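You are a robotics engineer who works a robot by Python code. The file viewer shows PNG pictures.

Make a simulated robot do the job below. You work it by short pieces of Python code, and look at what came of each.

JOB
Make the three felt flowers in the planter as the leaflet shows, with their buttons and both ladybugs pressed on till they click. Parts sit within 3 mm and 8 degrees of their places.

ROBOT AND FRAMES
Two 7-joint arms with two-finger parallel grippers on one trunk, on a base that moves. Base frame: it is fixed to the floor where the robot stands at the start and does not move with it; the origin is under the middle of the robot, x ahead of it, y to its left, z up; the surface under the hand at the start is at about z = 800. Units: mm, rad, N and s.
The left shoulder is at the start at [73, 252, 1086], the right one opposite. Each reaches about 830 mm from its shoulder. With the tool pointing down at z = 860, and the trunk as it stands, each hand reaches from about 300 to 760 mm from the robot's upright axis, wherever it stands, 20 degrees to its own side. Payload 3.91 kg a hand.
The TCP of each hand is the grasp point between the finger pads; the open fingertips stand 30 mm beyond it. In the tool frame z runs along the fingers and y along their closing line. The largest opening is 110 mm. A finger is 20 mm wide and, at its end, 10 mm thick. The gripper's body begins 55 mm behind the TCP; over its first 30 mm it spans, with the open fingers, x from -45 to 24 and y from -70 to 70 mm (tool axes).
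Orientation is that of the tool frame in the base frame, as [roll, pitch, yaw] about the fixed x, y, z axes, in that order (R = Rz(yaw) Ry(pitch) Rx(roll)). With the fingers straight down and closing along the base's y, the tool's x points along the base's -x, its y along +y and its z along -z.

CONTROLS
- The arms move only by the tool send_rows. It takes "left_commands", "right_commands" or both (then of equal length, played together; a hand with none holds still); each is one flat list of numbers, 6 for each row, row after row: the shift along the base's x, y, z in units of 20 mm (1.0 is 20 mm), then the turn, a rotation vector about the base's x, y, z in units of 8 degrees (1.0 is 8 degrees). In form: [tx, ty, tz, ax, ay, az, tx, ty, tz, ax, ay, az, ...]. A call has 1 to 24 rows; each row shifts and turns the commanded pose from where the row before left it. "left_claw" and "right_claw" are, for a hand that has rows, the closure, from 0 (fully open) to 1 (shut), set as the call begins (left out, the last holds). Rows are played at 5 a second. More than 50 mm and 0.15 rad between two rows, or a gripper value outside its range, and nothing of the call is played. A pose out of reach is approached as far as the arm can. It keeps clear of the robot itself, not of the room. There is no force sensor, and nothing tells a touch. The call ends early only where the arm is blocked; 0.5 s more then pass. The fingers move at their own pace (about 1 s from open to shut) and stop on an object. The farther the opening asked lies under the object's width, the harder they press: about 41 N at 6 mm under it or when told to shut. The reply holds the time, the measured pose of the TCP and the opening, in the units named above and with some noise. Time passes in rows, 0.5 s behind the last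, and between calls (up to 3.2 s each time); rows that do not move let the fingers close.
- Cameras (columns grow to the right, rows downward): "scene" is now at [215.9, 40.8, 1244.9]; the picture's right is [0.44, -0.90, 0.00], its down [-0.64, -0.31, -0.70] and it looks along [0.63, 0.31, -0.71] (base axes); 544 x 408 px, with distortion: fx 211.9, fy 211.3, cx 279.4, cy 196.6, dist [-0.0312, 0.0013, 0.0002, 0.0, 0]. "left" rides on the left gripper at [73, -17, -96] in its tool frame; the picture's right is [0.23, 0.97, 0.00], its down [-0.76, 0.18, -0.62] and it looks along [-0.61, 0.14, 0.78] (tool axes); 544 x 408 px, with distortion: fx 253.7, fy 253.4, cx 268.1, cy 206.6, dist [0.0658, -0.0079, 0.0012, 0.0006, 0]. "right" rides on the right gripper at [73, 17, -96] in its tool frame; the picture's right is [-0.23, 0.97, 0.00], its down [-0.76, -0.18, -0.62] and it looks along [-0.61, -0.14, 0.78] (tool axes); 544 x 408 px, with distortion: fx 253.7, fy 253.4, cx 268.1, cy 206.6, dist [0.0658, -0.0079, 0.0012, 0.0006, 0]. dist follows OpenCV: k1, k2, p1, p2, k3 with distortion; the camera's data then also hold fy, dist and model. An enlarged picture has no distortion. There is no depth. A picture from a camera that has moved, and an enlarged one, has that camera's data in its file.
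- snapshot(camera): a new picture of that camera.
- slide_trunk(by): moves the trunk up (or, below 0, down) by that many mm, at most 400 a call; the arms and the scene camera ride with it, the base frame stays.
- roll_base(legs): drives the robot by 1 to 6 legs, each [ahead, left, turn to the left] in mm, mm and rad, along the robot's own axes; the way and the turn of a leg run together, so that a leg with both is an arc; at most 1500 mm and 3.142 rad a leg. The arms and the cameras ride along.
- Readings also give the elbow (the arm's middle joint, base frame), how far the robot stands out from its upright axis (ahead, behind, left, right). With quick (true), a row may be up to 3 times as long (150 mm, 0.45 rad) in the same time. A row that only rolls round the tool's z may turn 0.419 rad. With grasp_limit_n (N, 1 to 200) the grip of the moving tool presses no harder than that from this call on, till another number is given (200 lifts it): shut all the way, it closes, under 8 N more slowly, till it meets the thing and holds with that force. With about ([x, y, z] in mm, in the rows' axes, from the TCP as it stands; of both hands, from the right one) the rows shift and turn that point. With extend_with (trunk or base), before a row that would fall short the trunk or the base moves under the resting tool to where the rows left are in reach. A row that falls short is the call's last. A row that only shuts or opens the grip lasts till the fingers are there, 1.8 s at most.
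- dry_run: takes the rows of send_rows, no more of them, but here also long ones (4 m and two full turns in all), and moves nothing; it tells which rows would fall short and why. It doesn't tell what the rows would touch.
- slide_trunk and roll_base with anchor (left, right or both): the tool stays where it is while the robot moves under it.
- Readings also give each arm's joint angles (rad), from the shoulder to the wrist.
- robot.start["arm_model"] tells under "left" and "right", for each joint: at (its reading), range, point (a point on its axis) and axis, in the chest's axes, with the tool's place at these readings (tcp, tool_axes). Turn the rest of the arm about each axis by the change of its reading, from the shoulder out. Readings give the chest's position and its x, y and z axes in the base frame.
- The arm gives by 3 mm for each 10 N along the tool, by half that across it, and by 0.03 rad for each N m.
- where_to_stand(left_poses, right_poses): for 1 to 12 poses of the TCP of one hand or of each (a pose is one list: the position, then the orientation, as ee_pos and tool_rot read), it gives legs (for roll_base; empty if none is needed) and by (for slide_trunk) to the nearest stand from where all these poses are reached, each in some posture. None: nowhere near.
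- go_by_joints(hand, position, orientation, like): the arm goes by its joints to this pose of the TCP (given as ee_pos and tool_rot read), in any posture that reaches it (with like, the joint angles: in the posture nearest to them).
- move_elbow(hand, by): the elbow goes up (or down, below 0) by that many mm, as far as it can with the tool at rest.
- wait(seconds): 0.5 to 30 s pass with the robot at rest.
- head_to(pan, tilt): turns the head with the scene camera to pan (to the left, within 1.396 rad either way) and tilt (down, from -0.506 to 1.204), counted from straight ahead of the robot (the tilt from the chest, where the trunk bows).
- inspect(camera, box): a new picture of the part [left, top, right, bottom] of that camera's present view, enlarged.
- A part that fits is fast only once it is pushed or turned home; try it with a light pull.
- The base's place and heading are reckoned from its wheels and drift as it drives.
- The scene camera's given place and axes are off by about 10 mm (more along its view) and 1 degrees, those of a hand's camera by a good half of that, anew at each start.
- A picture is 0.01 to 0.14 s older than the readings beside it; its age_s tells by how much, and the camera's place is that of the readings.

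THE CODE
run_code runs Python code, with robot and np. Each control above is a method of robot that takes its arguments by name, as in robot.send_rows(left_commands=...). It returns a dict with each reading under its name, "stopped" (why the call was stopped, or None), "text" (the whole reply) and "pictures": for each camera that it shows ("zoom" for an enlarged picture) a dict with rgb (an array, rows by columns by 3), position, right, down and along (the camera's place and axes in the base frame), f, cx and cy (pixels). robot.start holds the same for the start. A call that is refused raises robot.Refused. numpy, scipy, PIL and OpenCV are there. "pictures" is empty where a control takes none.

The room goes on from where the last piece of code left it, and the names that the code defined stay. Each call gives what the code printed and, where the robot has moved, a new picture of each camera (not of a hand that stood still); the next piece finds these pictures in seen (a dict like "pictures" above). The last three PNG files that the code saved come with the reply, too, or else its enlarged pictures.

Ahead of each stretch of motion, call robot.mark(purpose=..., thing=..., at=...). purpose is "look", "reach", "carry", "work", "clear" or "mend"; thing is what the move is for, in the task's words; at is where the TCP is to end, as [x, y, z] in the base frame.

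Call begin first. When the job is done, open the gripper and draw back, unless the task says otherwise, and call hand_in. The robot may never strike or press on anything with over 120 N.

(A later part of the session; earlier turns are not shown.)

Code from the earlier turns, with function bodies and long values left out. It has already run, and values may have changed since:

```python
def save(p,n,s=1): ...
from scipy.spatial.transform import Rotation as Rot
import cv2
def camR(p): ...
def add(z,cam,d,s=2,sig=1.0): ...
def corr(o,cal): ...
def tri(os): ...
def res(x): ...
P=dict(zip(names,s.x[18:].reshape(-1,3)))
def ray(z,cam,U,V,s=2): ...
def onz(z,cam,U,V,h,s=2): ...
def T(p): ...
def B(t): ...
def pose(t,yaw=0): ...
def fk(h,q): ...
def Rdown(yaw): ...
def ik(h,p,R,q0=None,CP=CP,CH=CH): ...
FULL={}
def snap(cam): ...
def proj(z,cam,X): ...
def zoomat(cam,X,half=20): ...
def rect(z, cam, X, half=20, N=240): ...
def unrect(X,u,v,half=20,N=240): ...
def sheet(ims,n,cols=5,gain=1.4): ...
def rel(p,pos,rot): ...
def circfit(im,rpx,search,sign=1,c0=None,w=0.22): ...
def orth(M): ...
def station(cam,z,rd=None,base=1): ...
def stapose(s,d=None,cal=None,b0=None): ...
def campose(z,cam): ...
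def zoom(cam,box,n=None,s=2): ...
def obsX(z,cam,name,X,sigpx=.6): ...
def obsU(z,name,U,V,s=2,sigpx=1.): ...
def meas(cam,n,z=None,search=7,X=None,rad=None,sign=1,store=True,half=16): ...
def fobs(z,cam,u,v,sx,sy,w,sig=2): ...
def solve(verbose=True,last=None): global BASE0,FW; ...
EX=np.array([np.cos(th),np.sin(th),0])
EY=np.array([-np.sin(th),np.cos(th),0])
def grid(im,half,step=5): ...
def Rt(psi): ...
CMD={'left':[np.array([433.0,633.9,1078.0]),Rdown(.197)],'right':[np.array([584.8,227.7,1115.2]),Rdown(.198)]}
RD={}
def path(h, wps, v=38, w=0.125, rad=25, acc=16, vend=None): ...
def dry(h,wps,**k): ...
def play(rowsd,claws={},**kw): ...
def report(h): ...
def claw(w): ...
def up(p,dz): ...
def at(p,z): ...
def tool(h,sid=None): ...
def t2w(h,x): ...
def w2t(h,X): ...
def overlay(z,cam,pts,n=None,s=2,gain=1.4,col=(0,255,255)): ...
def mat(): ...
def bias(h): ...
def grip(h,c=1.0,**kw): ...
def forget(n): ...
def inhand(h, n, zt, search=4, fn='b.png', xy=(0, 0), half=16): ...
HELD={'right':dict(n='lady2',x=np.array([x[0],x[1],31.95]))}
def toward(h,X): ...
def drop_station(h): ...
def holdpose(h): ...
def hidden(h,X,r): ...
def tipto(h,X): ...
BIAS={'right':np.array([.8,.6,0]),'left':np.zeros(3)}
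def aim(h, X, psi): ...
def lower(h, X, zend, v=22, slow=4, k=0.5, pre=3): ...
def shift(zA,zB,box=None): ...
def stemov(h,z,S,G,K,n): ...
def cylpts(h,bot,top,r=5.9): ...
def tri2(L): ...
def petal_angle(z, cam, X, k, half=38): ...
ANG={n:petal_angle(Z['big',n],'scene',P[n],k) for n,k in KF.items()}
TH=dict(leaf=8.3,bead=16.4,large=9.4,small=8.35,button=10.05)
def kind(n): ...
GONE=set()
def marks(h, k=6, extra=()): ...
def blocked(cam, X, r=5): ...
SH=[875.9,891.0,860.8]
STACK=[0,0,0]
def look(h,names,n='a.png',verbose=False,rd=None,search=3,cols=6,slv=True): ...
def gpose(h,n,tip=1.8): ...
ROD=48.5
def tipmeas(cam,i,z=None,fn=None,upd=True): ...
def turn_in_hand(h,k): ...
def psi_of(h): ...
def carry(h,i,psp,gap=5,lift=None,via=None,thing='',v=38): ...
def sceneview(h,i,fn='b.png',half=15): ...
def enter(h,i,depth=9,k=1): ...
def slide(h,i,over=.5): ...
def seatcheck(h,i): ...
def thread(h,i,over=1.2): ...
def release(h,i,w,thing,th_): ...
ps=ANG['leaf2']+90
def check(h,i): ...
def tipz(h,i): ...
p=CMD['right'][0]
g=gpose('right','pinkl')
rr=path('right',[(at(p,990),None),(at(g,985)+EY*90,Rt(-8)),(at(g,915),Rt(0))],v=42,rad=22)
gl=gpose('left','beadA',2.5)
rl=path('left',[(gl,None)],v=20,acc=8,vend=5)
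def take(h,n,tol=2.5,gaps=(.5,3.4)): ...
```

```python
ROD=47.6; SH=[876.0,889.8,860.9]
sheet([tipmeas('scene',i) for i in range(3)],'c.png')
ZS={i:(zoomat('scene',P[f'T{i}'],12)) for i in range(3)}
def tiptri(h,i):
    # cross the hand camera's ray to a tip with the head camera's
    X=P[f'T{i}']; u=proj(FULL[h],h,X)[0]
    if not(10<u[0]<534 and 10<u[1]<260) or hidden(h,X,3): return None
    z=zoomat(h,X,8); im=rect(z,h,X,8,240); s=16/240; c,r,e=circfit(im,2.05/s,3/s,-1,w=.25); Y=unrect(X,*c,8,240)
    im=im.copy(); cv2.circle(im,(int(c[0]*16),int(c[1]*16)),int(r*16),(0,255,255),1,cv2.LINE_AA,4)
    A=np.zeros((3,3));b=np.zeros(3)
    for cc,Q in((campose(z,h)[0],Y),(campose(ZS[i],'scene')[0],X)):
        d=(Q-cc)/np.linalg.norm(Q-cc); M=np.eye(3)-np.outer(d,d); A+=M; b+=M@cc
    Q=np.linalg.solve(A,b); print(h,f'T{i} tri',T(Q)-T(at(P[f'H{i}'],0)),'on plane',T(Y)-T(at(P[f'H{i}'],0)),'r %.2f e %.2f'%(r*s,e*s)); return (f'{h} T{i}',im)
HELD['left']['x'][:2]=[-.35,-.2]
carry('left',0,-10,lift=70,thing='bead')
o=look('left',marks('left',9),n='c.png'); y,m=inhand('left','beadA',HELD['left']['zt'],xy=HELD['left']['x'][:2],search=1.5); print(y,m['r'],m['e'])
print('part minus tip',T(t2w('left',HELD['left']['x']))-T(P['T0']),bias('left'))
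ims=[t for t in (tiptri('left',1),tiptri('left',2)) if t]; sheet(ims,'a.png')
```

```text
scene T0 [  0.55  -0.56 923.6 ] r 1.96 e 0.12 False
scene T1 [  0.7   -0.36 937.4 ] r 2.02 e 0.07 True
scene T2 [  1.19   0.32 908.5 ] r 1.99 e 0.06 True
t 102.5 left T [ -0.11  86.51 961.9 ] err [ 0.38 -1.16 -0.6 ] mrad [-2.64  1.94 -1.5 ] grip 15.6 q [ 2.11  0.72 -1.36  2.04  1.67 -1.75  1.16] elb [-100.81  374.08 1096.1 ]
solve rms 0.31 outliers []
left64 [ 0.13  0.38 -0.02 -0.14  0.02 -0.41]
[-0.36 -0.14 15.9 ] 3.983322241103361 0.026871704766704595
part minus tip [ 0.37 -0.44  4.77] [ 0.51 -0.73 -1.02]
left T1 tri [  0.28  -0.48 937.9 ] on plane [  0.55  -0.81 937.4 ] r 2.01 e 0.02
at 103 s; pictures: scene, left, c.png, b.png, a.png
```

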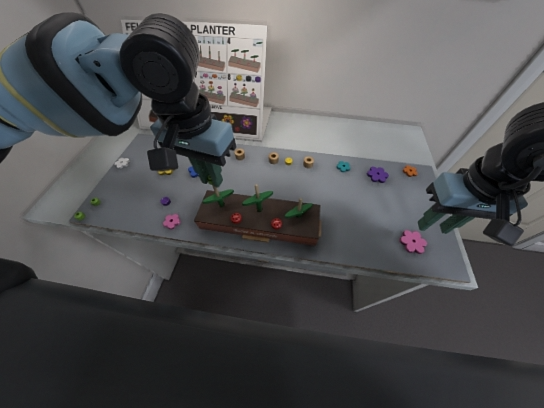

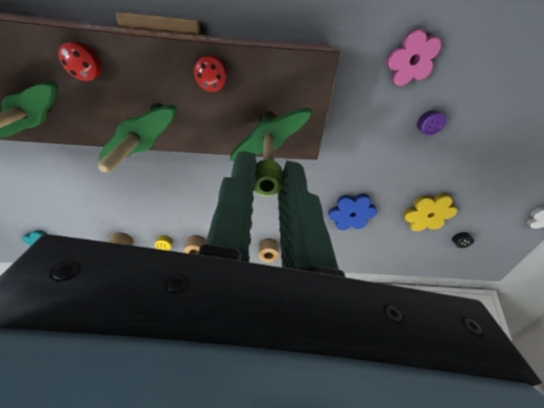

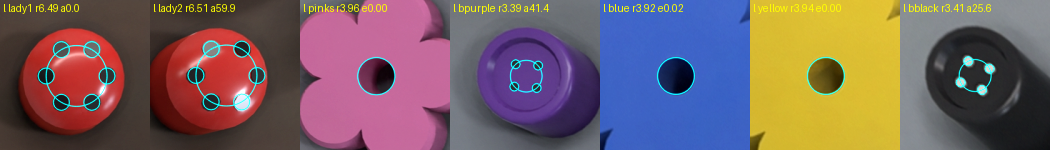

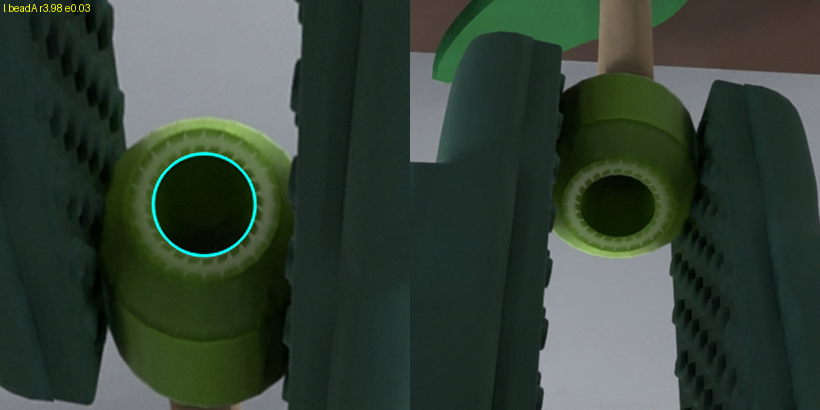

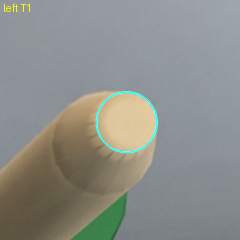

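```python
SH[1]=890.2; P['T1']=at(P['H1'],SH[1]+ROD)+EX*.35-EY*.45; P['T0']=at(P['H0'],SH[0]+ROD)+EX*.45-EY*.6
HELD['left']['x'][:2]=y[:2]
def thread(h,i,over=.8,k=.65):
    hd=HELD[h]; x0=hd['x'].copy(); b0=bias(h)
    play({h:enter(h,i,k=k)})
    look(h,marks(h,9),n=None); e=T(t2w(h,hd['x']))-T(P[f'T{i}']); print('entered',e,'bias',bias(h))
    zz=zoom(h,[215,125,325,208]); im1=overlay(zz,h,[t2w(h,np.array([*hd['x'][:2],hd['zt']])+3.95*np.array([np.cos(a),np.sin(a),0])) for a in np.arange(12)*np.pi/6],s=1,gain=1.8); save(im1,'a.png')
    y,m=inhand(h,hd['n'],hd['zt'],xy=x0[:2],fn=None,search=1.5); print('in hand',y,m['ok'],'r %.2f'%m['r'])
    assert e[2]<-7.8 and np.hypot(*e[:2])<1.4 and np.hypot(*(y[:2]-x0[:2]))<.5, 'look first'
    BIAS[h]=.4*BIAS[h]+.3*b0+.3*bias(h)
    play({h:slide(h,i,over)})
    seatcheck(h,i)
thread('left',0,1.0)
```

```text
t 103.8 left T [  0.58  87.4  946.8 ] err [ 0.73 -0.75 -1.04] mrad [-2.64  1.94 -1.5 ] grip 15.6 q [ 2.08  0.73 -1.38  2.05  1.64 -1.73  1.16] elb [-100.02  376.48 1087.3 ]
solve rms 0.31 outliers []
left65 [-0.04  0.39  0.15  0.09  0.25 -0.27]
entered [-0.13  0.09 -9.2 ] bias [ 0.21 -0.54 -1.14]
in hand [-0.37 -0.14 15.9 ] True r 3.98
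t 105.1 left T [ -1.11  87.13 915.6 ] err [-0.87 -1.35 -0.84] mrad [-2.64  1.94 -1.5 ] grip 15.6 q [ 2.05  0.74 -1.43  2.07  1.58 -1.68  1.15] elb [-100.24  376.43 1074.1 ]
solve rms 0.31 outliers []
left66 [ 0.71  0.04  0.11 -0.42 -0.38 -0.74]
part minus seat [-0.56 -0.3  -1.12] bias [-0.13 -1.01 -1.26]
at 105 s; pictures: scene, left, a.png, b.png
```

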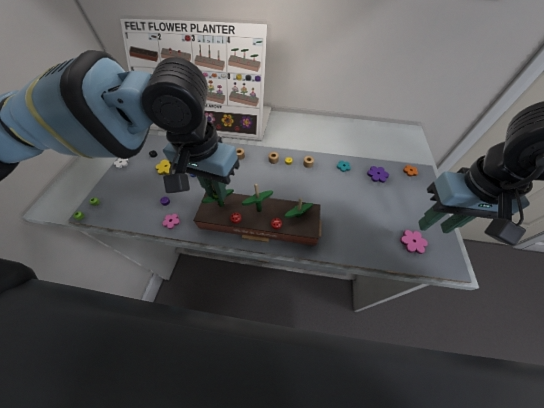

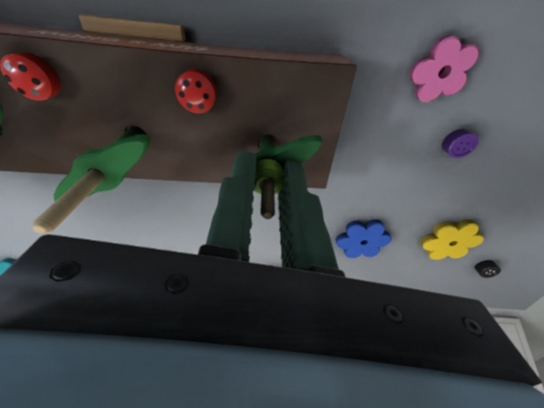

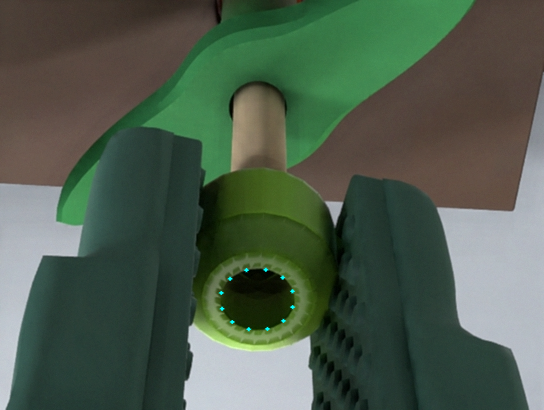

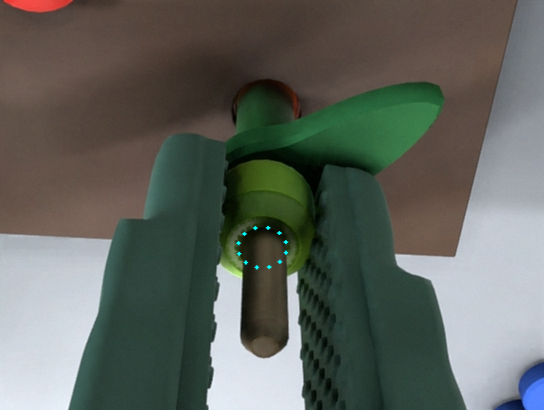

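```python
tipz('left',0); tiptri('left',1)
# leaf top heights from the outlines in the straightened view
h='left'; ims=[]
for i,cam in [(1,'left'),(1,'scene'),(2,'scene')]:
    if cam=='scene' and i==1: look('scene',['teal','lady2','byellow','purple','pinkl','white'],n=None)
    X=at(P[f'H{i}'],SH[i]+8); z=zoomat(cam,X,40); ims.append((f'{cam}{i}',grid(rect(z,cam,X,36,400),36,6)))
sheet(ims,'a.png',3)
```

```text
tip z 923.75 model 923.6 side 0.33 r 1.72 e 0.05 part top to tip 24.47
solve rms 0.31 outliers []
scene67 [ 0.08 -0.04 -0.02 -0.01 -0.06  0.14]
at 105 s; pictures: a.png
```

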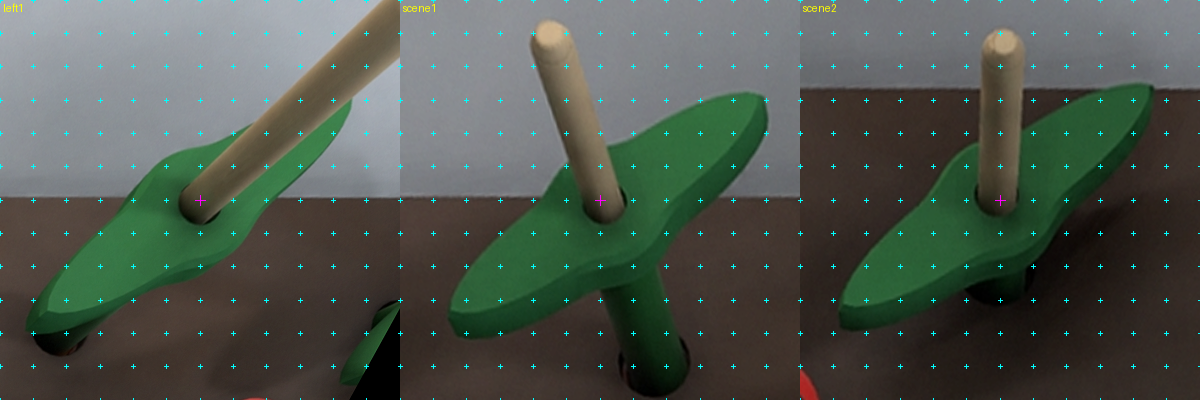

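```python
def fetch(h,n,ps,thing,tip=1.8,zclear=None,opening=None,zover=915,v=42,other=None,**kw):
    g=gpose(h,n,tip); p=CMD[h][0]
    robot.mark(purpose='reach',thing=thing,at=[float(x) for x in g])
    d=(g-p)*[1,1,0]; L=np.linalg.norm(d); d/=L
    wp=[(at(p,zclear+8),None),(at(p,zclear+8)+d*min(70,L*.4),None if L>200 else Rt(ps)),(at(g,zover),Rt(ps)),(g,None)]
    if L>200: wp[1]=(wp[1][0],Rot.from_rotvec(.2*Rot.from_matrix(Rt(ps)@CMD[h][1].T).as_rotvec()).as_matrix()@CMD[h][1])
    rows={h:path(h,wp,v=v,rad=24,vend=6)}
    if other: rows.update(other)
    play(rows,{h:None if opening is None else claw(opening)})
    take(h,n,**kw)
def scenetips(names=('teal','lady1','lady2','byellow','blue','yellow','purple','pinks'),which=range(3)):
    look('scene',names,n=None); ims=[]
    for i in which:
        ZS[i]=zoomat('scene',P[f'T{i}'],12); old=P[f'T{i}'].copy(); ims.append(tipmeas('scene',i,ZS[i]))
    sheet(ims,'c.png')
import inspect as _i
def tipmeas(cam,i,z=None,fn=None,upd=True):
    X=at(P[f'T{i}'],SH[i]+ROD); z=z or zoomat(cam,X,12); im=rect(z,cam,X,8,240); s=16/240
    c,r,e=circfit(im,2.05/s,2.8/s,-1,w=.25); Y=unrect(X,*c,8,240); im=im.copy(); cv2.circle(im,(int(c[0]*16),int(c[1]*16)),int(r*16),(0,255,255),1,cv2.LINE_AA,4)
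    ok=abs(r*s-2.05)<.22 and e*s<.15
    print(cam,f'T{i}',T(Y)-T(at(P[f'H{i}'],0)),'r %.2f e %.2f'%(r*s,e*s),ok)
    if upd and ok: P[f'T{i}']=Y
    return (f'{cam} T{i}',im)
release('left',0,30,'bead',16.0)
fetch('left','beadB',-10,'second bead',tip=2.5,zclear=SH[0]+ROD+35,gaps=(1,4))
scenetips()
```

```text
t 105.7 left T [ -1.2   87.15 915.6 ] err [-0.97 -1.35 -0.84] mrad [-2.64  1.94 -1.5 ] grip 29.4 q [ 2.05  0.74 -1.43  2.07  1.58 -1.68  1.15] elb [-100.23  376.43 1074.1 ]
t 109.2 left T [-23.52 418.28 841.2 ] err [ 0.27 -0.5  -0.47] mrad [-2.64  1.94 -1.5 ] grip 29.4 q [ 1.77  1.5  -1.38  1.88  1.5  -1.44  0.21] elb [-316.16  507.68 1074.5 ]
solve rms 0.31 outliers []
left68 [ 0.21 -0.15  0.02 -0.09 -0.13 -0.08]
part in tool [ 0.25  0.02 15.57] tip gap 1.9670935011018642 bias [ 0.45 -0.54 -1.52]
t 110.0 left T [-23.51 418.28 841.2 ] err [ 0.27 -0.5  -0.47] mrad [-2.64  1.94 -1.5 ] grip 15.7 q [ 1.77  1.5  -1.38  1.88  1.5  -1.44  0.21] elb [-316.16  507.68 1074.5 ]
in hand [ 0.02 -0.24 15.57] 4.002368204114016 False None
solve rms 0.30 outliers []
scene70 [-0.    0.04 -0.11  0.13 -0.11 -0.15]
scene T0 [  0.39  -0.44 923.6 ] r 2.03 e 0.07 True
scene T1 [  0.32  -0.24 937.8 ] r 2.05 e 0.08 True
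scene T2 [  1.17   0.35 908.5 ] r 1.96 e 0.06 True
at 110 s; pictures: scene, left, a.png, b.png, c.png
```

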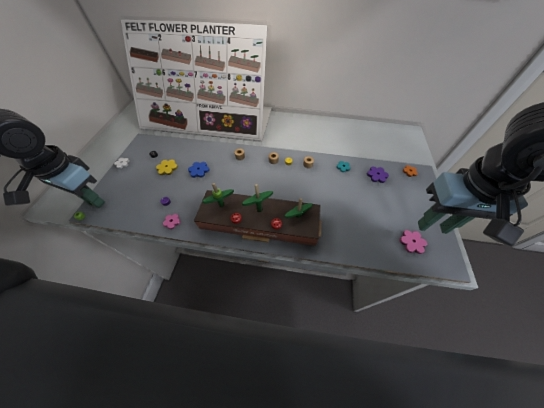

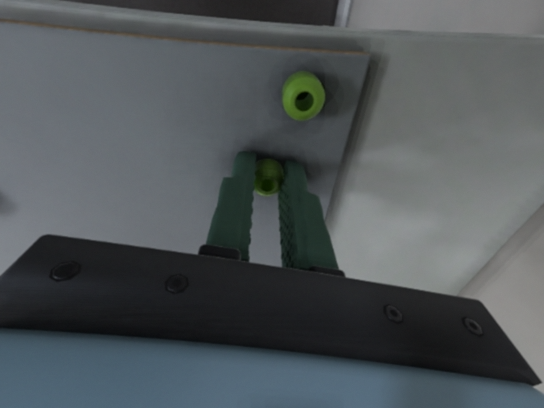

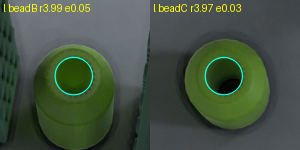

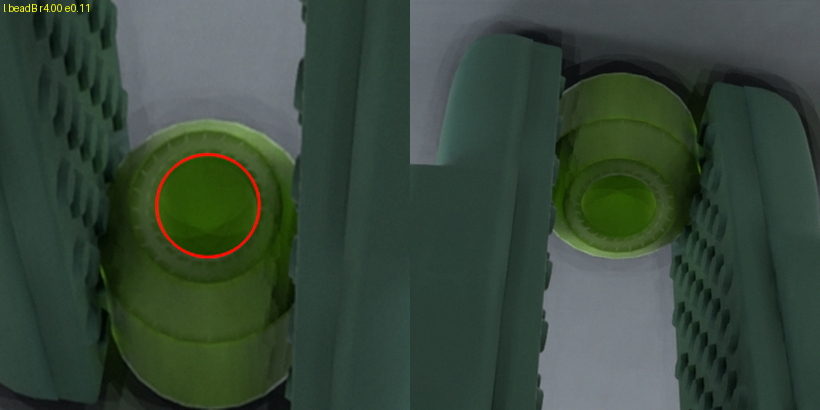

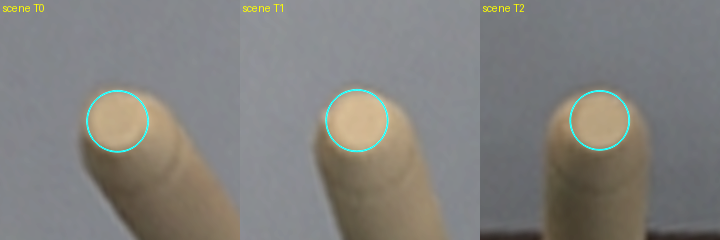

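```python
carry('left',1,-10,lift=70,thing='second bead',v=42)
check('left',1)
ims=[t for t in (tiptri('left',0),tiptri('left',2)) if t]
thread('left',1,1.3)
tipz('left',1)
```

```text
t 113.8 left T [ -0.41  -0.1  975.1 ] err [-0.44 -0.79 -0.85] mrad [-2.59 -0.06 -1.5 ] grip 15.7 q [ 2.14  0.46 -1.38  1.92  1.68 -1.75  1.3 ] elb [ -58.21  297.95 1106.8 ]
solve rms 0.30 outliers []
left71 [ 0.42  0.13  0.75 -0.55  0.3  -0.33]
in hand [ 0.05 -0.16 15.57] r 3.98 True None marks ['lady1', 'lady2', 'pinks', 'blue', 'bpurple', 'yellow']
part minus tip [-0.85 -0.21  5.13] bias [-0.44 -0.98 -1.06]
left T0 tri [ -0.03  -0.69 924.34] on plane [  0.44  -0.1  923.6 ] r 2.06 e 0.08
left T2 tri [  0.45   0.39 909.55] on plane [  0.93  -0.15 908.5 ] r 2.08 e 0.05
t 115.1 left T [  1.16   0.6  962.3 ] err [ 0.44 -0.    0.43] mrad [-2.64  1.94 -1.5 ] grip 15.7 q [ 2.12  0.47 -1.4   1.93  1.65 -1.73  1.29] elb [ -58.82  298.48 1097.  ]
solve rms 0.30 outliers []
left72 [-0.06  0.26 -0.59 -0.25  0.07 -0.27]
entered [-0.08  0.59 -9.05] bias [-0.37 -0.26 -1.15]
in hand [ 0.05 -0.15 15.57] True r 3.98
t 116.4 left T [  0.3    0.88 929.3 ] err [-0.46  0.1  -0.72] mrad [-2.64  1.94 -1.5 ] grip 15.7 q [ 2.09  0.47 -1.45  1.94  1.6  -1.68  1.29] elb [ -60.47  301.97 1086.4 ]
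solve rms 0.30 outliers []
left73 [ 0.19  0.15 -0.11 -0.58 -0.2  -0.7 ]
part minus seat [-0.03  0.36 -1.1 ] bias [-0.27 -0.48 -0.95] 
tip z 936.99 model 937.8000000000001 side 0.38 r 2.02 e 0.11 part top to tip 23.49
at 116 s; pictures: scene, left, c.png, a.png, b.png
```

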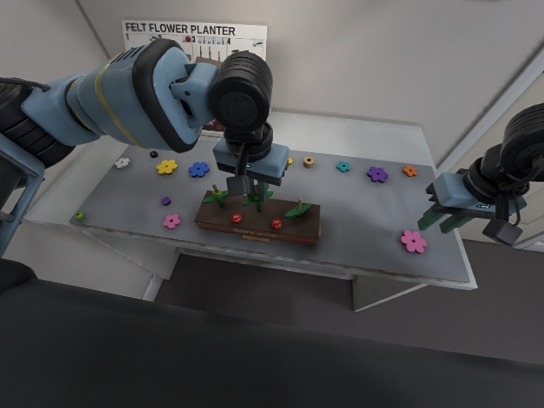

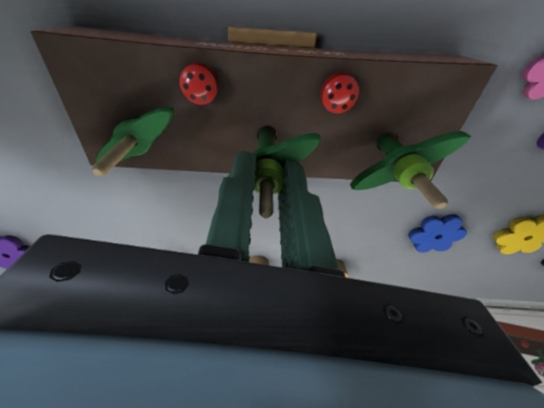

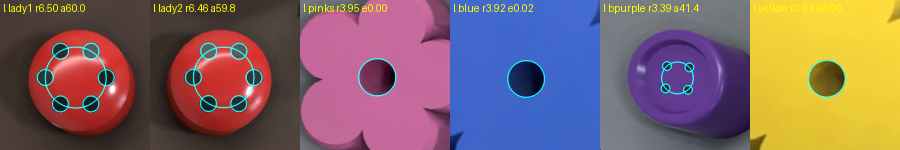

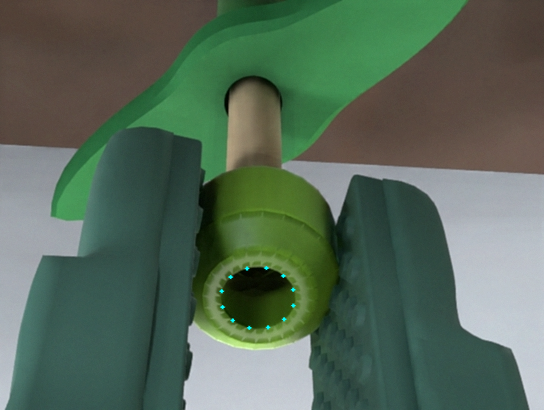

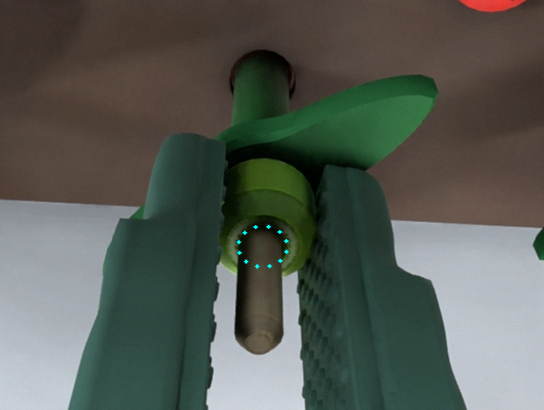

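```python
ROD=48.0; SH=[876.0,889.8,861.2]
release('left',1,30,'second bead',16.0)
fetch('left','beadC',-10,'third bead',tip=2.5,zclear=SH[1]+ROD+35,gaps=(1,4),zover=925)
scenetips()
```

```text
t 117.0 left T [  0.32   0.98 929.4 ] err [-0.46  0.2  -0.62] mrad [-2.64  1.94 -1.5 ] grip 29.8 q [ 2.09  0.47 -1.45  1.95  1.6  -1.68  1.29] elb [ -60.47  301.97 1086.4 ]
t 121.1 left T [-67.93 431.77 841.8 ] err [-1.36 -0.35  0.  ] mrad [-2.64  1.94 -1.5 ] grip 29.8 q [ 1.77  1.64 -1.42  1.99  1.52 -1.39  0.18] elb [-358.79  511.22 1085.9 ]
solve rms 0.30 outliers []
left74 [ 0.23 -0.32  0.09 -0.2  -0.19 -0.16]
part in tool [-0.91  0.25 17.27] tip gap 3.6722136275634654 bias [-1.06 -0.8  -0.01]
t 121.6 left T [-67.83 431.74 841.8 ] err [-1.26 -0.35  0.  ] mrad [-2.64  1.94 -1.5 ] grip 15.7 q [ 1.77  1.64 -1.42  1.99  1.52 -1.39  0.18] elb [-358.79  511.22 1085.9 ]
in hand [-0.74 -0.15 17.27] 4.003131807643163 True None
solve rms 0.30 outliers []
scene76 [ 0.03  0.   -0.1   0.08 -0.08 -0.12]
scene T0 [  0.15  -0.83 924.  ] r 1.99 e 0.10 True
scene T1 [  0.24  -0.29 937.8 ] r 1.97 e 0.05 True
scene T2 [  0.63   0.36 909.2 ] r 1.92 e 0.06 True
at 122 s; pictures: scene, left, a.png, b.png, c.png
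```

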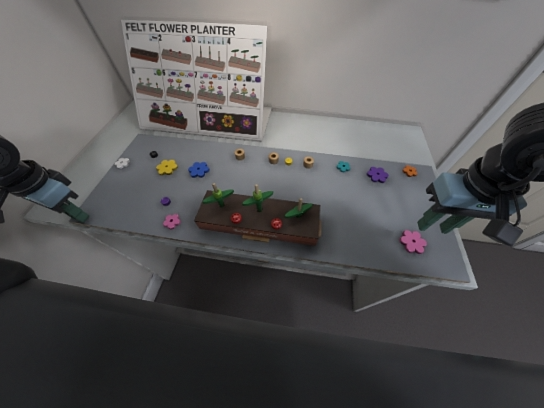

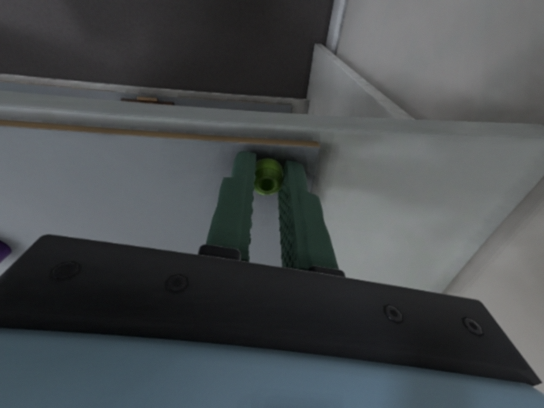

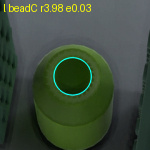

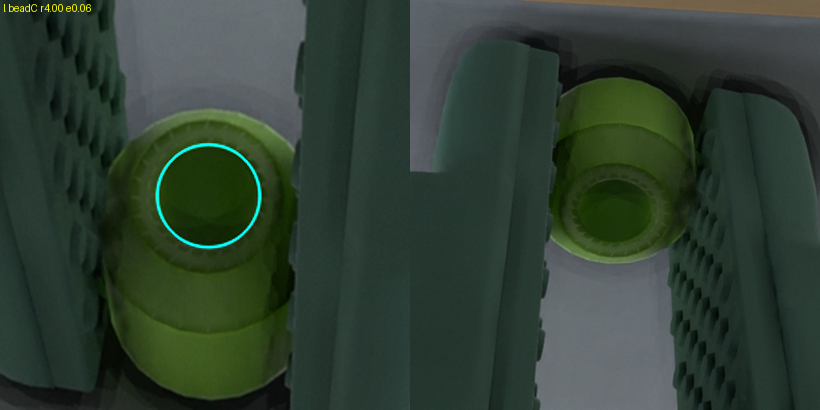

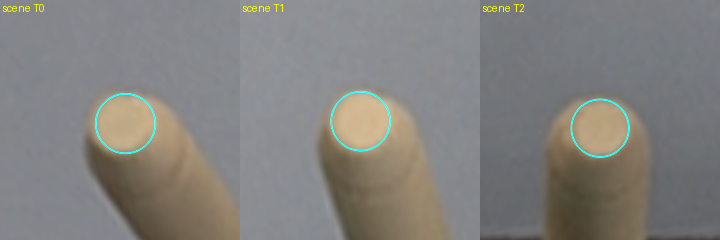

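```python
def carry(h,i,psp,gap=5,lift=60,over=None,thing='',v=42):
    # over: height (of the part's underside) at which the way crosses taller stems
    tg=aim(h,up(P[f'T{i}'],gap),psp); p=CMD[h][0]; zb=HELD[h]['x'][2]
    robot.mark(purpose='carry',thing=thing,at=[float(x) for x in at(tg,SH[i]+STACK[i]+zb)])
    d=(p-tg)*[1,1,0]; L=np.linalg.norm(d); d/=L
    if over is None: wp=[(up(p,lift),None),(up(tg,16)+d*min(55,L*.4),Rt(psp)),(up(tg,9),None),(tg,None)]
    else:
        zo=over[0]+zb; wp=[(up(p,lift),None),(at(tg+d*over[1],zo),Rt(psp)),(at(tg,max(zo,tg[2]+12)),None),(tg,None)]
    return play({h:np.r_[path(h,wp,v=v,rad=22,acc=14,vend=6),np.zeros((1,6))]})
hd=HELD['left']; hd['zt']=16.9; hd['x'][2]=16.9+16.2; hd['x'][0]=-.55
BIAS['left']=np.array([0,-.5,-.9])
carry('left',2,-10,lift=70,over=(953,190),thing='third bead')
check('left',2)
tiptri('left',1)
thread('left',2,1.0)
tipz('left',2)
```

```text
t 125.9 left T [  1.63 -87.2  948.2 ] err [1.57 0.17 0.  ] mrad [-2.64  1.94 -1.5 ] grip 15.7 q [ 2.12  0.21 -1.45  1.75  1.61 -1.69  1.37] elb [ -37.68  216.13 1102.8 ]
solve rms 0.30 outliers []
left77 [-0.57 -0.41 -0.57 -0.57  0.07 -0.42]
in hand [-0.5  -0.16 16.9 ] r 3.97 True None marks ['lady2', 'lady1', 'blue']
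part minus tip [ 0.43 -0.42  5.24] bias [ 0.56 -0.81 -0.66]
left T1 tri [  0.16  -0.31 937.81] on plane [  0.1   -0.33 937.8 ] r 1.71 e 0.05
t 127.4 left T [ -0.59 -88.59 934.2 ] err [-0.02 -1.86  0.15] mrad [-2.64  1.94 -1.5 ] grip 15.7 q [ 2.1   0.21 -1.46  1.76  1.59 -1.67  1.37] elb [ -37.58  219.16 1089.  ]
solve rms 0.30 outliers []
left78 [ 0.03  0.16 -0.38  0.12 -0.52  0.3 ]
entered [-0.7  -0.77 -8.97] bias [-0.17 -1.59 -0.72]
in hand [-0.5  -0.16 16.9 ] True r 3.97
t 128.8 left T [ -0.46 -86.99 903.4 ] err [-0.22 -0.26  1.38] mrad [-2.59 -0.06 -1.5 ] grip 15.7 q [ 2.09  0.22 -1.52  1.77  1.56 -1.62  1.37] elb [ -38.22  218.47 1077.9 ]
solve rms 0.30 outliers []
left79 [ 0.31  0.11 -0.69 -0.86 -0.26  0.29]
part minus seat [-0.34 -0.19 -0.06] bias [ 0.07 -0.95  0.22] 
tip z 909.26 model 909.2 side 0.09 r 1.71 e 0.06 part top to tip 23.92
at 129 s; pictures: scene, left, c.png, a.png, b.png
```

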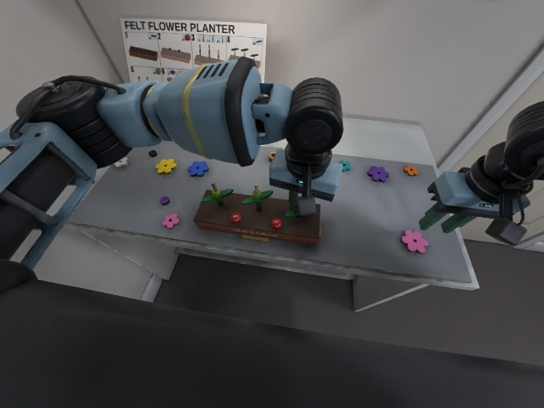

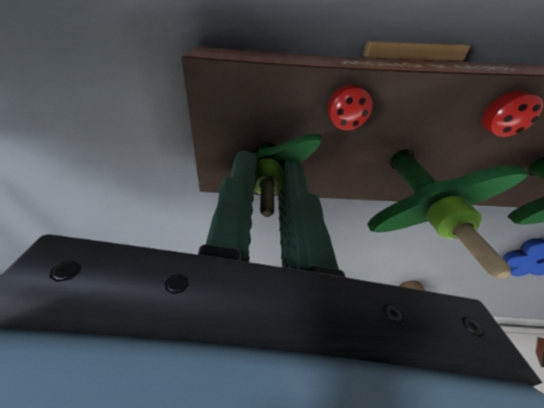

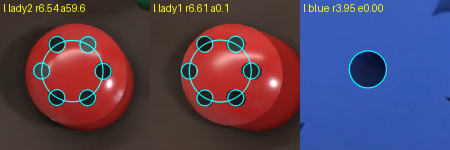

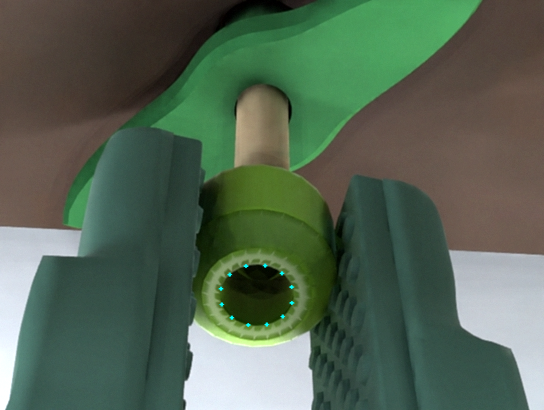

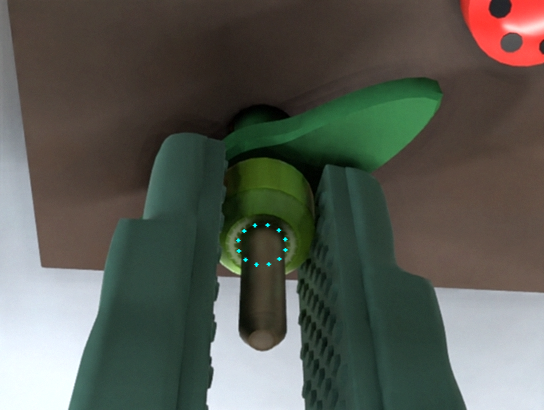

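```python
release('left',2,30,'third bead',16.0)
gl=gpose('left','yellow'); p=CMD['left'][0]; d=(gl-p)*[1,1,0]; d/=np.linalg.norm(d)
rl=path('left',[(at(p,990),None),(at(p,985)+d*150,Rt(0)),(at(gl,925),Rt(ANG['yellow'])),(gl,None)],v=42,rad=24,vend=6)
g=gpose('right','pinkl'); rr=path('right',[(g,Rt(ANG['pinkl']))],v=20,acc=8,vend=5)
robot.mark(purpose='reach',thing='large yellow and large pink flowers',at=[float(v) for v in gl])
play({'left':rl,'right':np.r_[np.zeros((len(rl)-len(rr),6)),rr]},{'left':claw(68),'right':claw(68)})
def pre(h,n,tol=2.5,gaps=(.5,3.4)):
    o=look(h,marks(h,5),n=None); x=w2t(h,P[n]); gap=x[2]+TH[kind(n)]-30; print(n,'in tool',x,'tip gap',gap,'bias',bias(h),list(o))
    assert np.hypot(*x[:2])<tol and gaps[0]<gap<gaps[1]
    BIAS[h]=.6*BIAS[h]+.4*bias(h); return x
def post(h,n,x,fn='b.png'):
    look(h,[],slv=False); y,m=inhand(h,n,x[2],fn=fn); print(n,'in hand',y,m['r'],m['ok'],m['ang'])
    HELD[h]=dict(n=n,x=np.array([y[0],y[1],x[2]+TH[kind(n)]]),zt=x[2],r={'leaf':12,'bead':9,'large':29,'small':20,'button':11}[kind(n)]); forget(n); GONE.add(n)
xl=pre('left','yellow'); xr=pre('right','pinkl')
play({'left':np.zeros((1,6)),'right':np.zeros((1,6))},{'left':1,'right':1})
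post('left','yellow',xl,'a.png'); post('right','pinkl',xr,'b.png')
print(turn_in_hand('left',6),turn_in_hand('right',6))
scenetips(('teal','lady1','lady2','byellow','blue','purple','pinks','orange'))
```

```text
t 129.4 left T [ -0.32 -87.83 901.7 ] err [ 0.08 -1.06 -0.32] mrad [-2.59 -0.06 -1.5 ] grip 30.8 q [ 2.08  0.22 -1.52  1.77  1.56 -1.62  1.37] elb [ -32.51  218.45 1076.5 ]
t 133.3 left T [116.03 292.53 842.1 ] err [-0.48 -0.96  1.4 ] mrad [-4.88  2.26 -5.97] grip 67.5 q [ 1.93  0.96 -1.48  1.54  1.48 -1.51  0.78] elb [-157.36  431.71 1052.7 ]
t 133.3 right T [ -10.06 -350.43  839.6 ] err [0.73 1.05 0.47] mrad [3.32 1.69 4.1 ] grip 67.9 q [ 1.95  1.06 -1.58  2.12 -1.71  1.49 -2.08] elb [-182.51 -603.5  1059.  ]
solve rms 0.30 outliers []
left80 [ 0.13 -0.25 -0.3   0.33  0.11  0.37]
yellow in tool [-0.83 -0.16 23.16] tip gap 2.5629418032848648 bias [-0.73 -1.08  0.01] ['yellow', 'bblack', 'blue', 'white']
solve rms 0.30 outliers []
right81 [-0.4  -0.63 -0.24 -0.42  0.37 -0.28]
pinkl in tool [ 0.05 -0.23 21.95] tip gap 1.3499341616008138 bias [0.71 0.4  0.43] ['pinkl']
t 134.3 left T [116.22 292.48 842.1 ] err [-0.28 -0.96  1.4 ] mrad [-3.97  2.64  2.03] grip 56.4 q [ 1.93  0.96 -1.48  1.54  1.48 -1.51  0.78] elb [-156.55  434.29 1048.7 ]
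t 134.3 right T [ -10.19 -350.52  839.6 ] err [0.63 0.95 0.47] mrad [3.32 1.69 4.1 ] grip 56.5 q [ 1.96  1.06 -1.58  2.12 -1.71  1.49 -2.08] elb [-182.52 -603.51 1059.  ]
yellow in hand [-0.82 -0.1  23.16] 3.9753441467212913 True None
pinkl in hand [ 0.02 -0.1  21.95] 3.9893610864892435 True None
12.363233557547488 -11.022783174445559
solve rms 0.30 outliers []
scene84 [ 0.03  0.02 -0.1  -0.   -0.14  0.  ]
scene T0 [  0.11  -0.7  924.  ] r 2.03 e 0.08 True
scene T1 [  0.3   -0.24 937.8 ] r 2.03 e 0.04 True
scene T2 [  0.77  -0.04 909.2 ] r 1.85 e 0.08 True
at 134 s; pictures: scene, right, left, a.png, b.png, c.png
```

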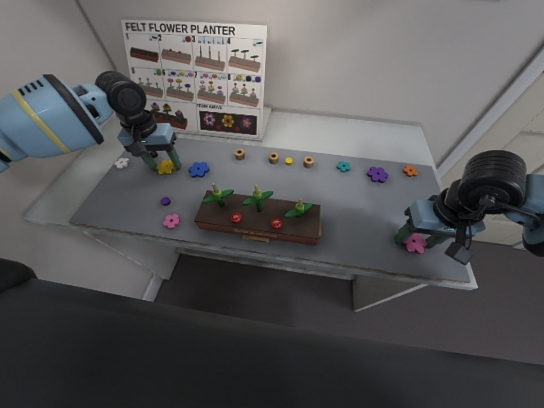

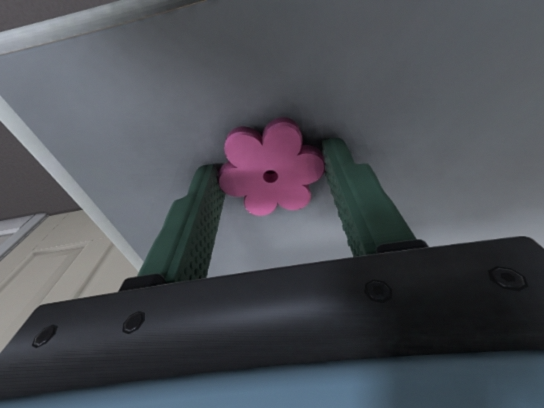

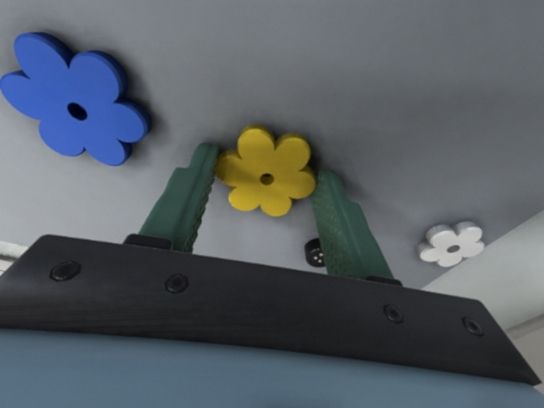

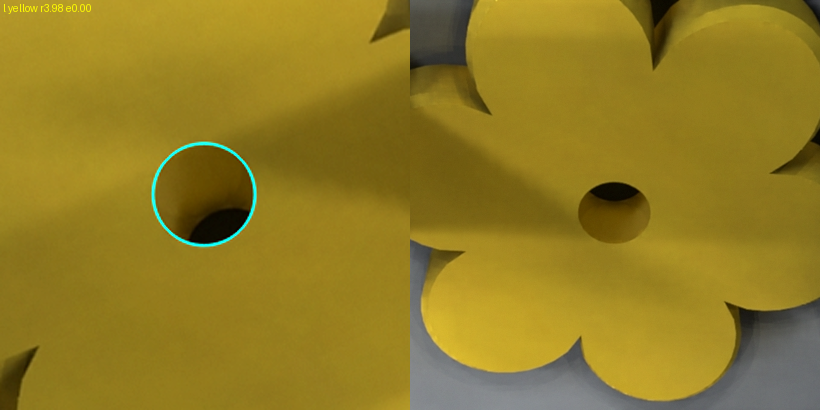

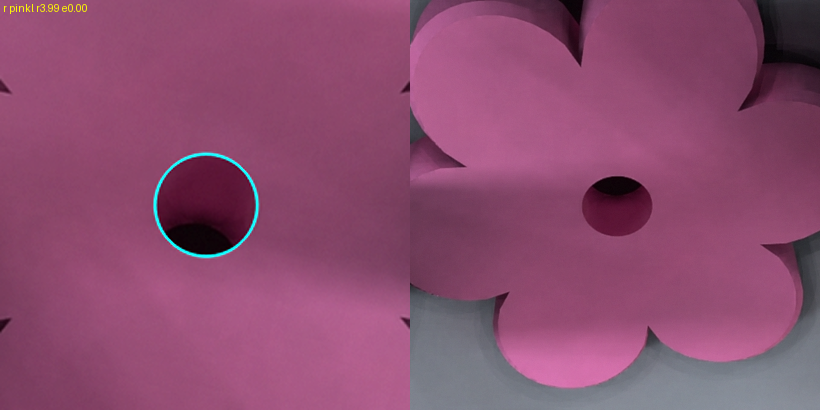

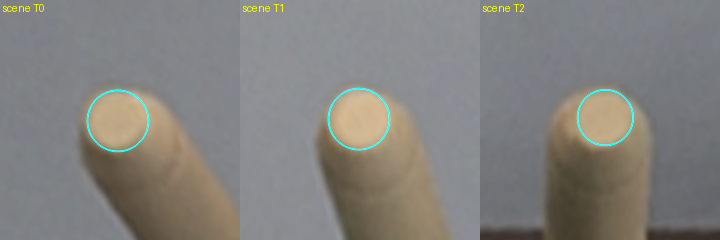

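```python
tg=aim('right',up(P['T0'],5),0)
dry('right',[(up(CMD['right'][0],70),None),(at(tg-EY*200,985),None),(at(tg,985),None),(at(tg,930),None)],v=48,acc=40)
carry('right',0,0,lift=70,over=(953,200),thing='large pink flower')
check('right',0)
tiptri('right',1)
thread('right',0,.8)
tipz('right',0)
```

```text
13 right hand would fall short: row 12 (row 12: the arm would meet the robot's body; short by 17.0 mm and 0.0 rad; another posture of the arm reaches the last pose; with extend_with the robot looks for a place from which the rows are in reach)
t 137.9 right T [  0.3   75.21 981.9 ] err [  3.18 -11.79  22.2 ] mrad [3.32 1.69 2.97] grip 56.5 q [ 2.27 -0.22 -1.48  1.25 -1.44  1.67 -1.66] elb [ -55.76 -227.17 1137.7 ]
solve rms 0.30 outliers []
right85 [-0.58  0.08  0.21 -0.81  0.07 -0.92]
in hand [ 0.02 -0.08 21.95] r 3.98 True None marks ['lady1', 'lady2', 'bpurple', 'blue', 'teal']
part minus tip [  0.   -11.68  27.45] bias [  3.   -11.31  23.11]
Traceback (most recent call last):
  File "code71", line 5, in <module>
    check('right',0)
    ~~~~~^^^^^^^^^^^
  File "code61", line 8, in check
    assert sum(o[k]['ok'] for k in o)>=2 and np.hypot(*e[:2])<3 and e[2]>2.5
           ^^^^^^^^^^^^^^^^^^^^^^^^^^^^^^^^^^^^^^^^^^^^^^^^^^^^^^^^^^^^^^^^^
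AssertionError
at 138 s; pictures: scene, right, c.png
```

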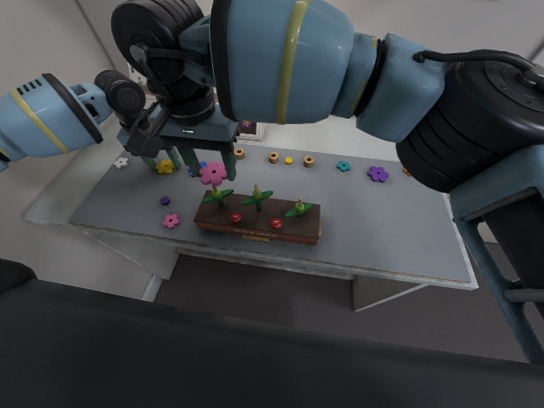

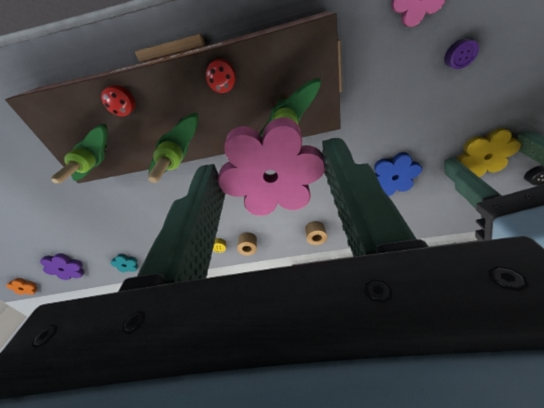

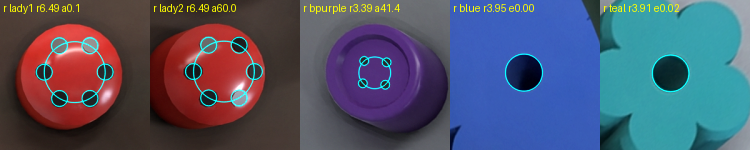

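```python
print(RD['text'][:700])
CMD['right']=[tool('right')[0]-BIAS['right'],Rt(0)]
tg=aim('right',up(P['T0'],5),0); print(T(CMD['right'][0]),T(tg))
def dryrows(h,rows,**k): print(robot.dry_run(**{h+'_commands':[float(x) for x in np.array(rows).ravel()]},**k)['text'])
p=CMD['right'][0]
dry('right',[(at(p,tg[2]+4),None),(up(tg,2),None),(up(tg,-30),None)],v=8,rad=5)
dry('right',[(tg,None),(up(tg,-30),None)],v=8,rad=5)
```

```text
t: 137.9
left_ee_pos: [612.6, 566.9, 842.2]
left_tool_rot: [-3.139, -0.004, -2.731]
left_grip_width: 56.4
left_joint angles: [1.932, 0.967, -1.475, 1.538, 1.477, -1.518, 0.782]
left_elbow: [314.4, 651.4, 1049.5]
right_ee_pos: [541.5, 331.3, 981.9]
right_tool_rot: [3.138, -0.001, -2.941]
right_grip_width: 56.5
right_joint angles: [2.269, -0.222, -1.48, 1.251, -1.438, 1.67, -1.658]
right_elbow: [545.9, 23.8, 1137.7]
right hand out of reach, approached as far as the arm can: row 16 (row 16: the arm would meet the robot's body; short by 14.0 mm and 0.0 rad)
right joints allow a turn about the tool's z of: [0.175, -1.222]
trunk travel left (down, up): [-350.0, 164.0]
robot x, y, heading: [138.9, 
[ -0.48  75.63 982.15] [ -0.51  87.39 959.7 ]
8 right hand would fall short: row 4 (row 4: the arm would meet the robot's body; short by 7.0 mm and 0.0 rad; another posture of the arm reaches the last pose; with extend_with the robot looks for a place from which the rows are in reach)
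8 right hand would fall short: row 1, 2, 3 (row 1: the arm would meet the robot's body; short by 5.0 mm and 0.0 rad; another posture of the arm reaches the last pose; with extend_with the robot looks for a place from which the rows are in reach)
at 138 s; pictures: scene
```

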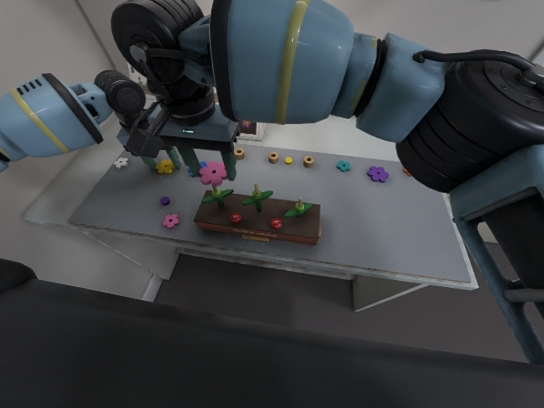

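```python
robot.mark(purpose='carry',thing='large pink flower',at=[float(v) for v in at(tg,SH[0]+STACK[0]+31.4)])
r=robot.move_elbow(hand='right',by=-45); RD.clear(); RD.update(r); print(r['stopped']); report('right')
look('right',marks('right',9),n=None); print(bias('right'))
CMD['right']=[tool('right')[0]-BIAS['right'],Rt(0)]
dry('right',[(up(tg,5),None),(up(tg,-30),None)],v=8,rad=5)
```

```text
None
t 138.8 right T [  0.37  75.09 981.7 ] err [ 0.94 -0.36 -0.45] mrad [3.32 1.69 2.97] grip 56.5 q [ 2.1  -0.25 -1.28  1.25 -1.67  1.84 -1.66] elb [ -54.73 -219.93 1093.5 ]
solve rms 0.30 outliers []
right86 [-0.48  0.05  0.13 -0.8   0.57 -0.95]
[0.78 0.1  0.38]
8 right hand would fall short: row 2, 3 (row 2: the arm would meet the robot's body; short by 6.0 mm and 0.0 rad; another posture of the arm reaches the last pose; with extend_with the robot looks for a place from which the rows are in reach)
at 139 s; pictures: scene, 722_zoom.png, 723_zoom.png, 724_zoom.png
```

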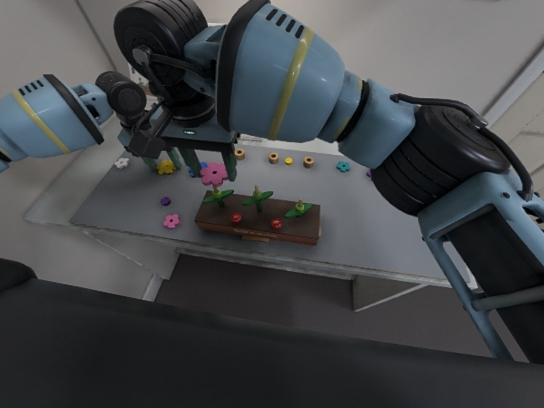

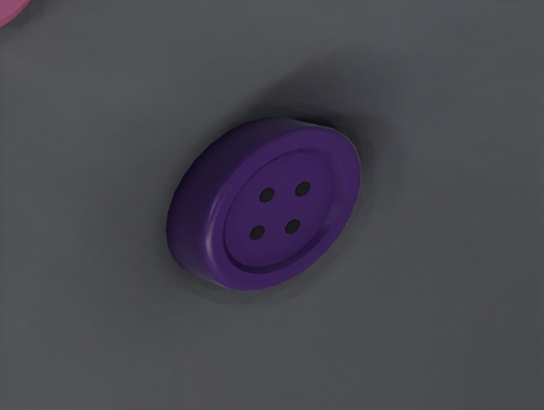

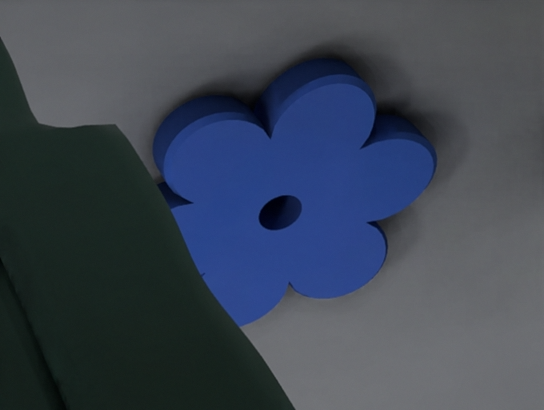

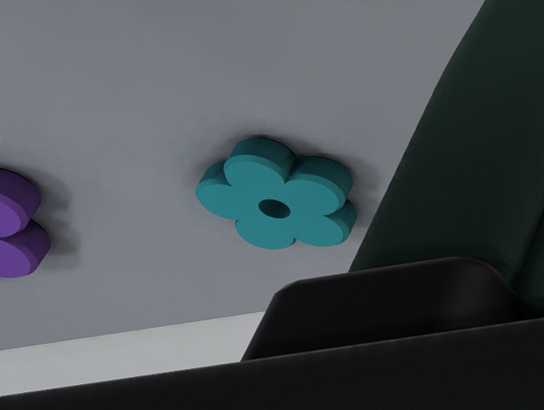

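```python
p=CMD['right'][0]
for zc in (962,960,958):
    a=at(p,zc); b=at(tg,zc)
    rows=[np.r_[(a-p)/3/20,0,0,0]]*3+[np.r_[(b-a)/4/20,0,0,0]]*4+[[0,0,-.15,0,0,0]]*4+[[0,0,-.4,0,0,0]]*2
    print(zc); dryrows('right',rows)
a=at(tg,959.7); dryrows('right',[np.r_[(a-p)/20,0,0,0]]+[[0,0,0,0,0,0]]*2)
```

```text
962
right hand would fall short: row 7 (row 7: the arm would meet the robot's body; short by 3.0 mm and 0.0 rad; another posture of the arm reaches the last pose; with extend_with the robot looks for a place from which the rows are in reach)
960
right hand would fall short: row 7 (row 7: the arm would meet the robot's body; short by 3.0 mm and 0.0 rad; another posture of the arm reaches the last pose; with extend_with the robot looks for a place from which the rows are in reach)
958
right hand would fall short: row 7 (row 7: the arm would meet the robot's body; short by 3.0 mm and 0.0 rad; another posture of the arm reaches the last pose; with extend_with the robot looks for a place from which the rows are in reach)
right hand would fall short: row 1 (row 1: the arm would meet the robot's body; short by 16.0 mm and 0.0 rad; the last pose is in reach with the trunk moved by 50.0 mm; with extend_with the robot looks for a place from which the rows are in reach)
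at 139 s; pictures: scene
```

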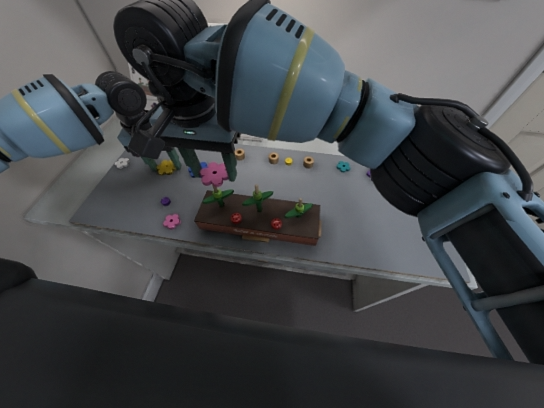

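```python
for dg in (2,2.5,3):
    Rl=Rot.from_rotvec(EX*np.radians(dg)).as_matrix()@Rt(0)
    tg=up(P['T0'],5)-Rl@HELD['right']['x']-BIAS['right']
    rows=path('right',[(up(tg,8),Rl),(tg,None)],v=10,rad=5,acc=6)
    print(dg,len(rows)); dryrows('right',np.r_[rows,[np.r_[EY*.1,0,0,0]],[[0,0,-.15,0,0,0]]*5,[[0,0,-.4,0,0,0]]*2])
```

```text
2 4
every row is in reach
2.5 4
every row is in reach
3 4
every row is in reach
at 139 s; pictures: scene
```

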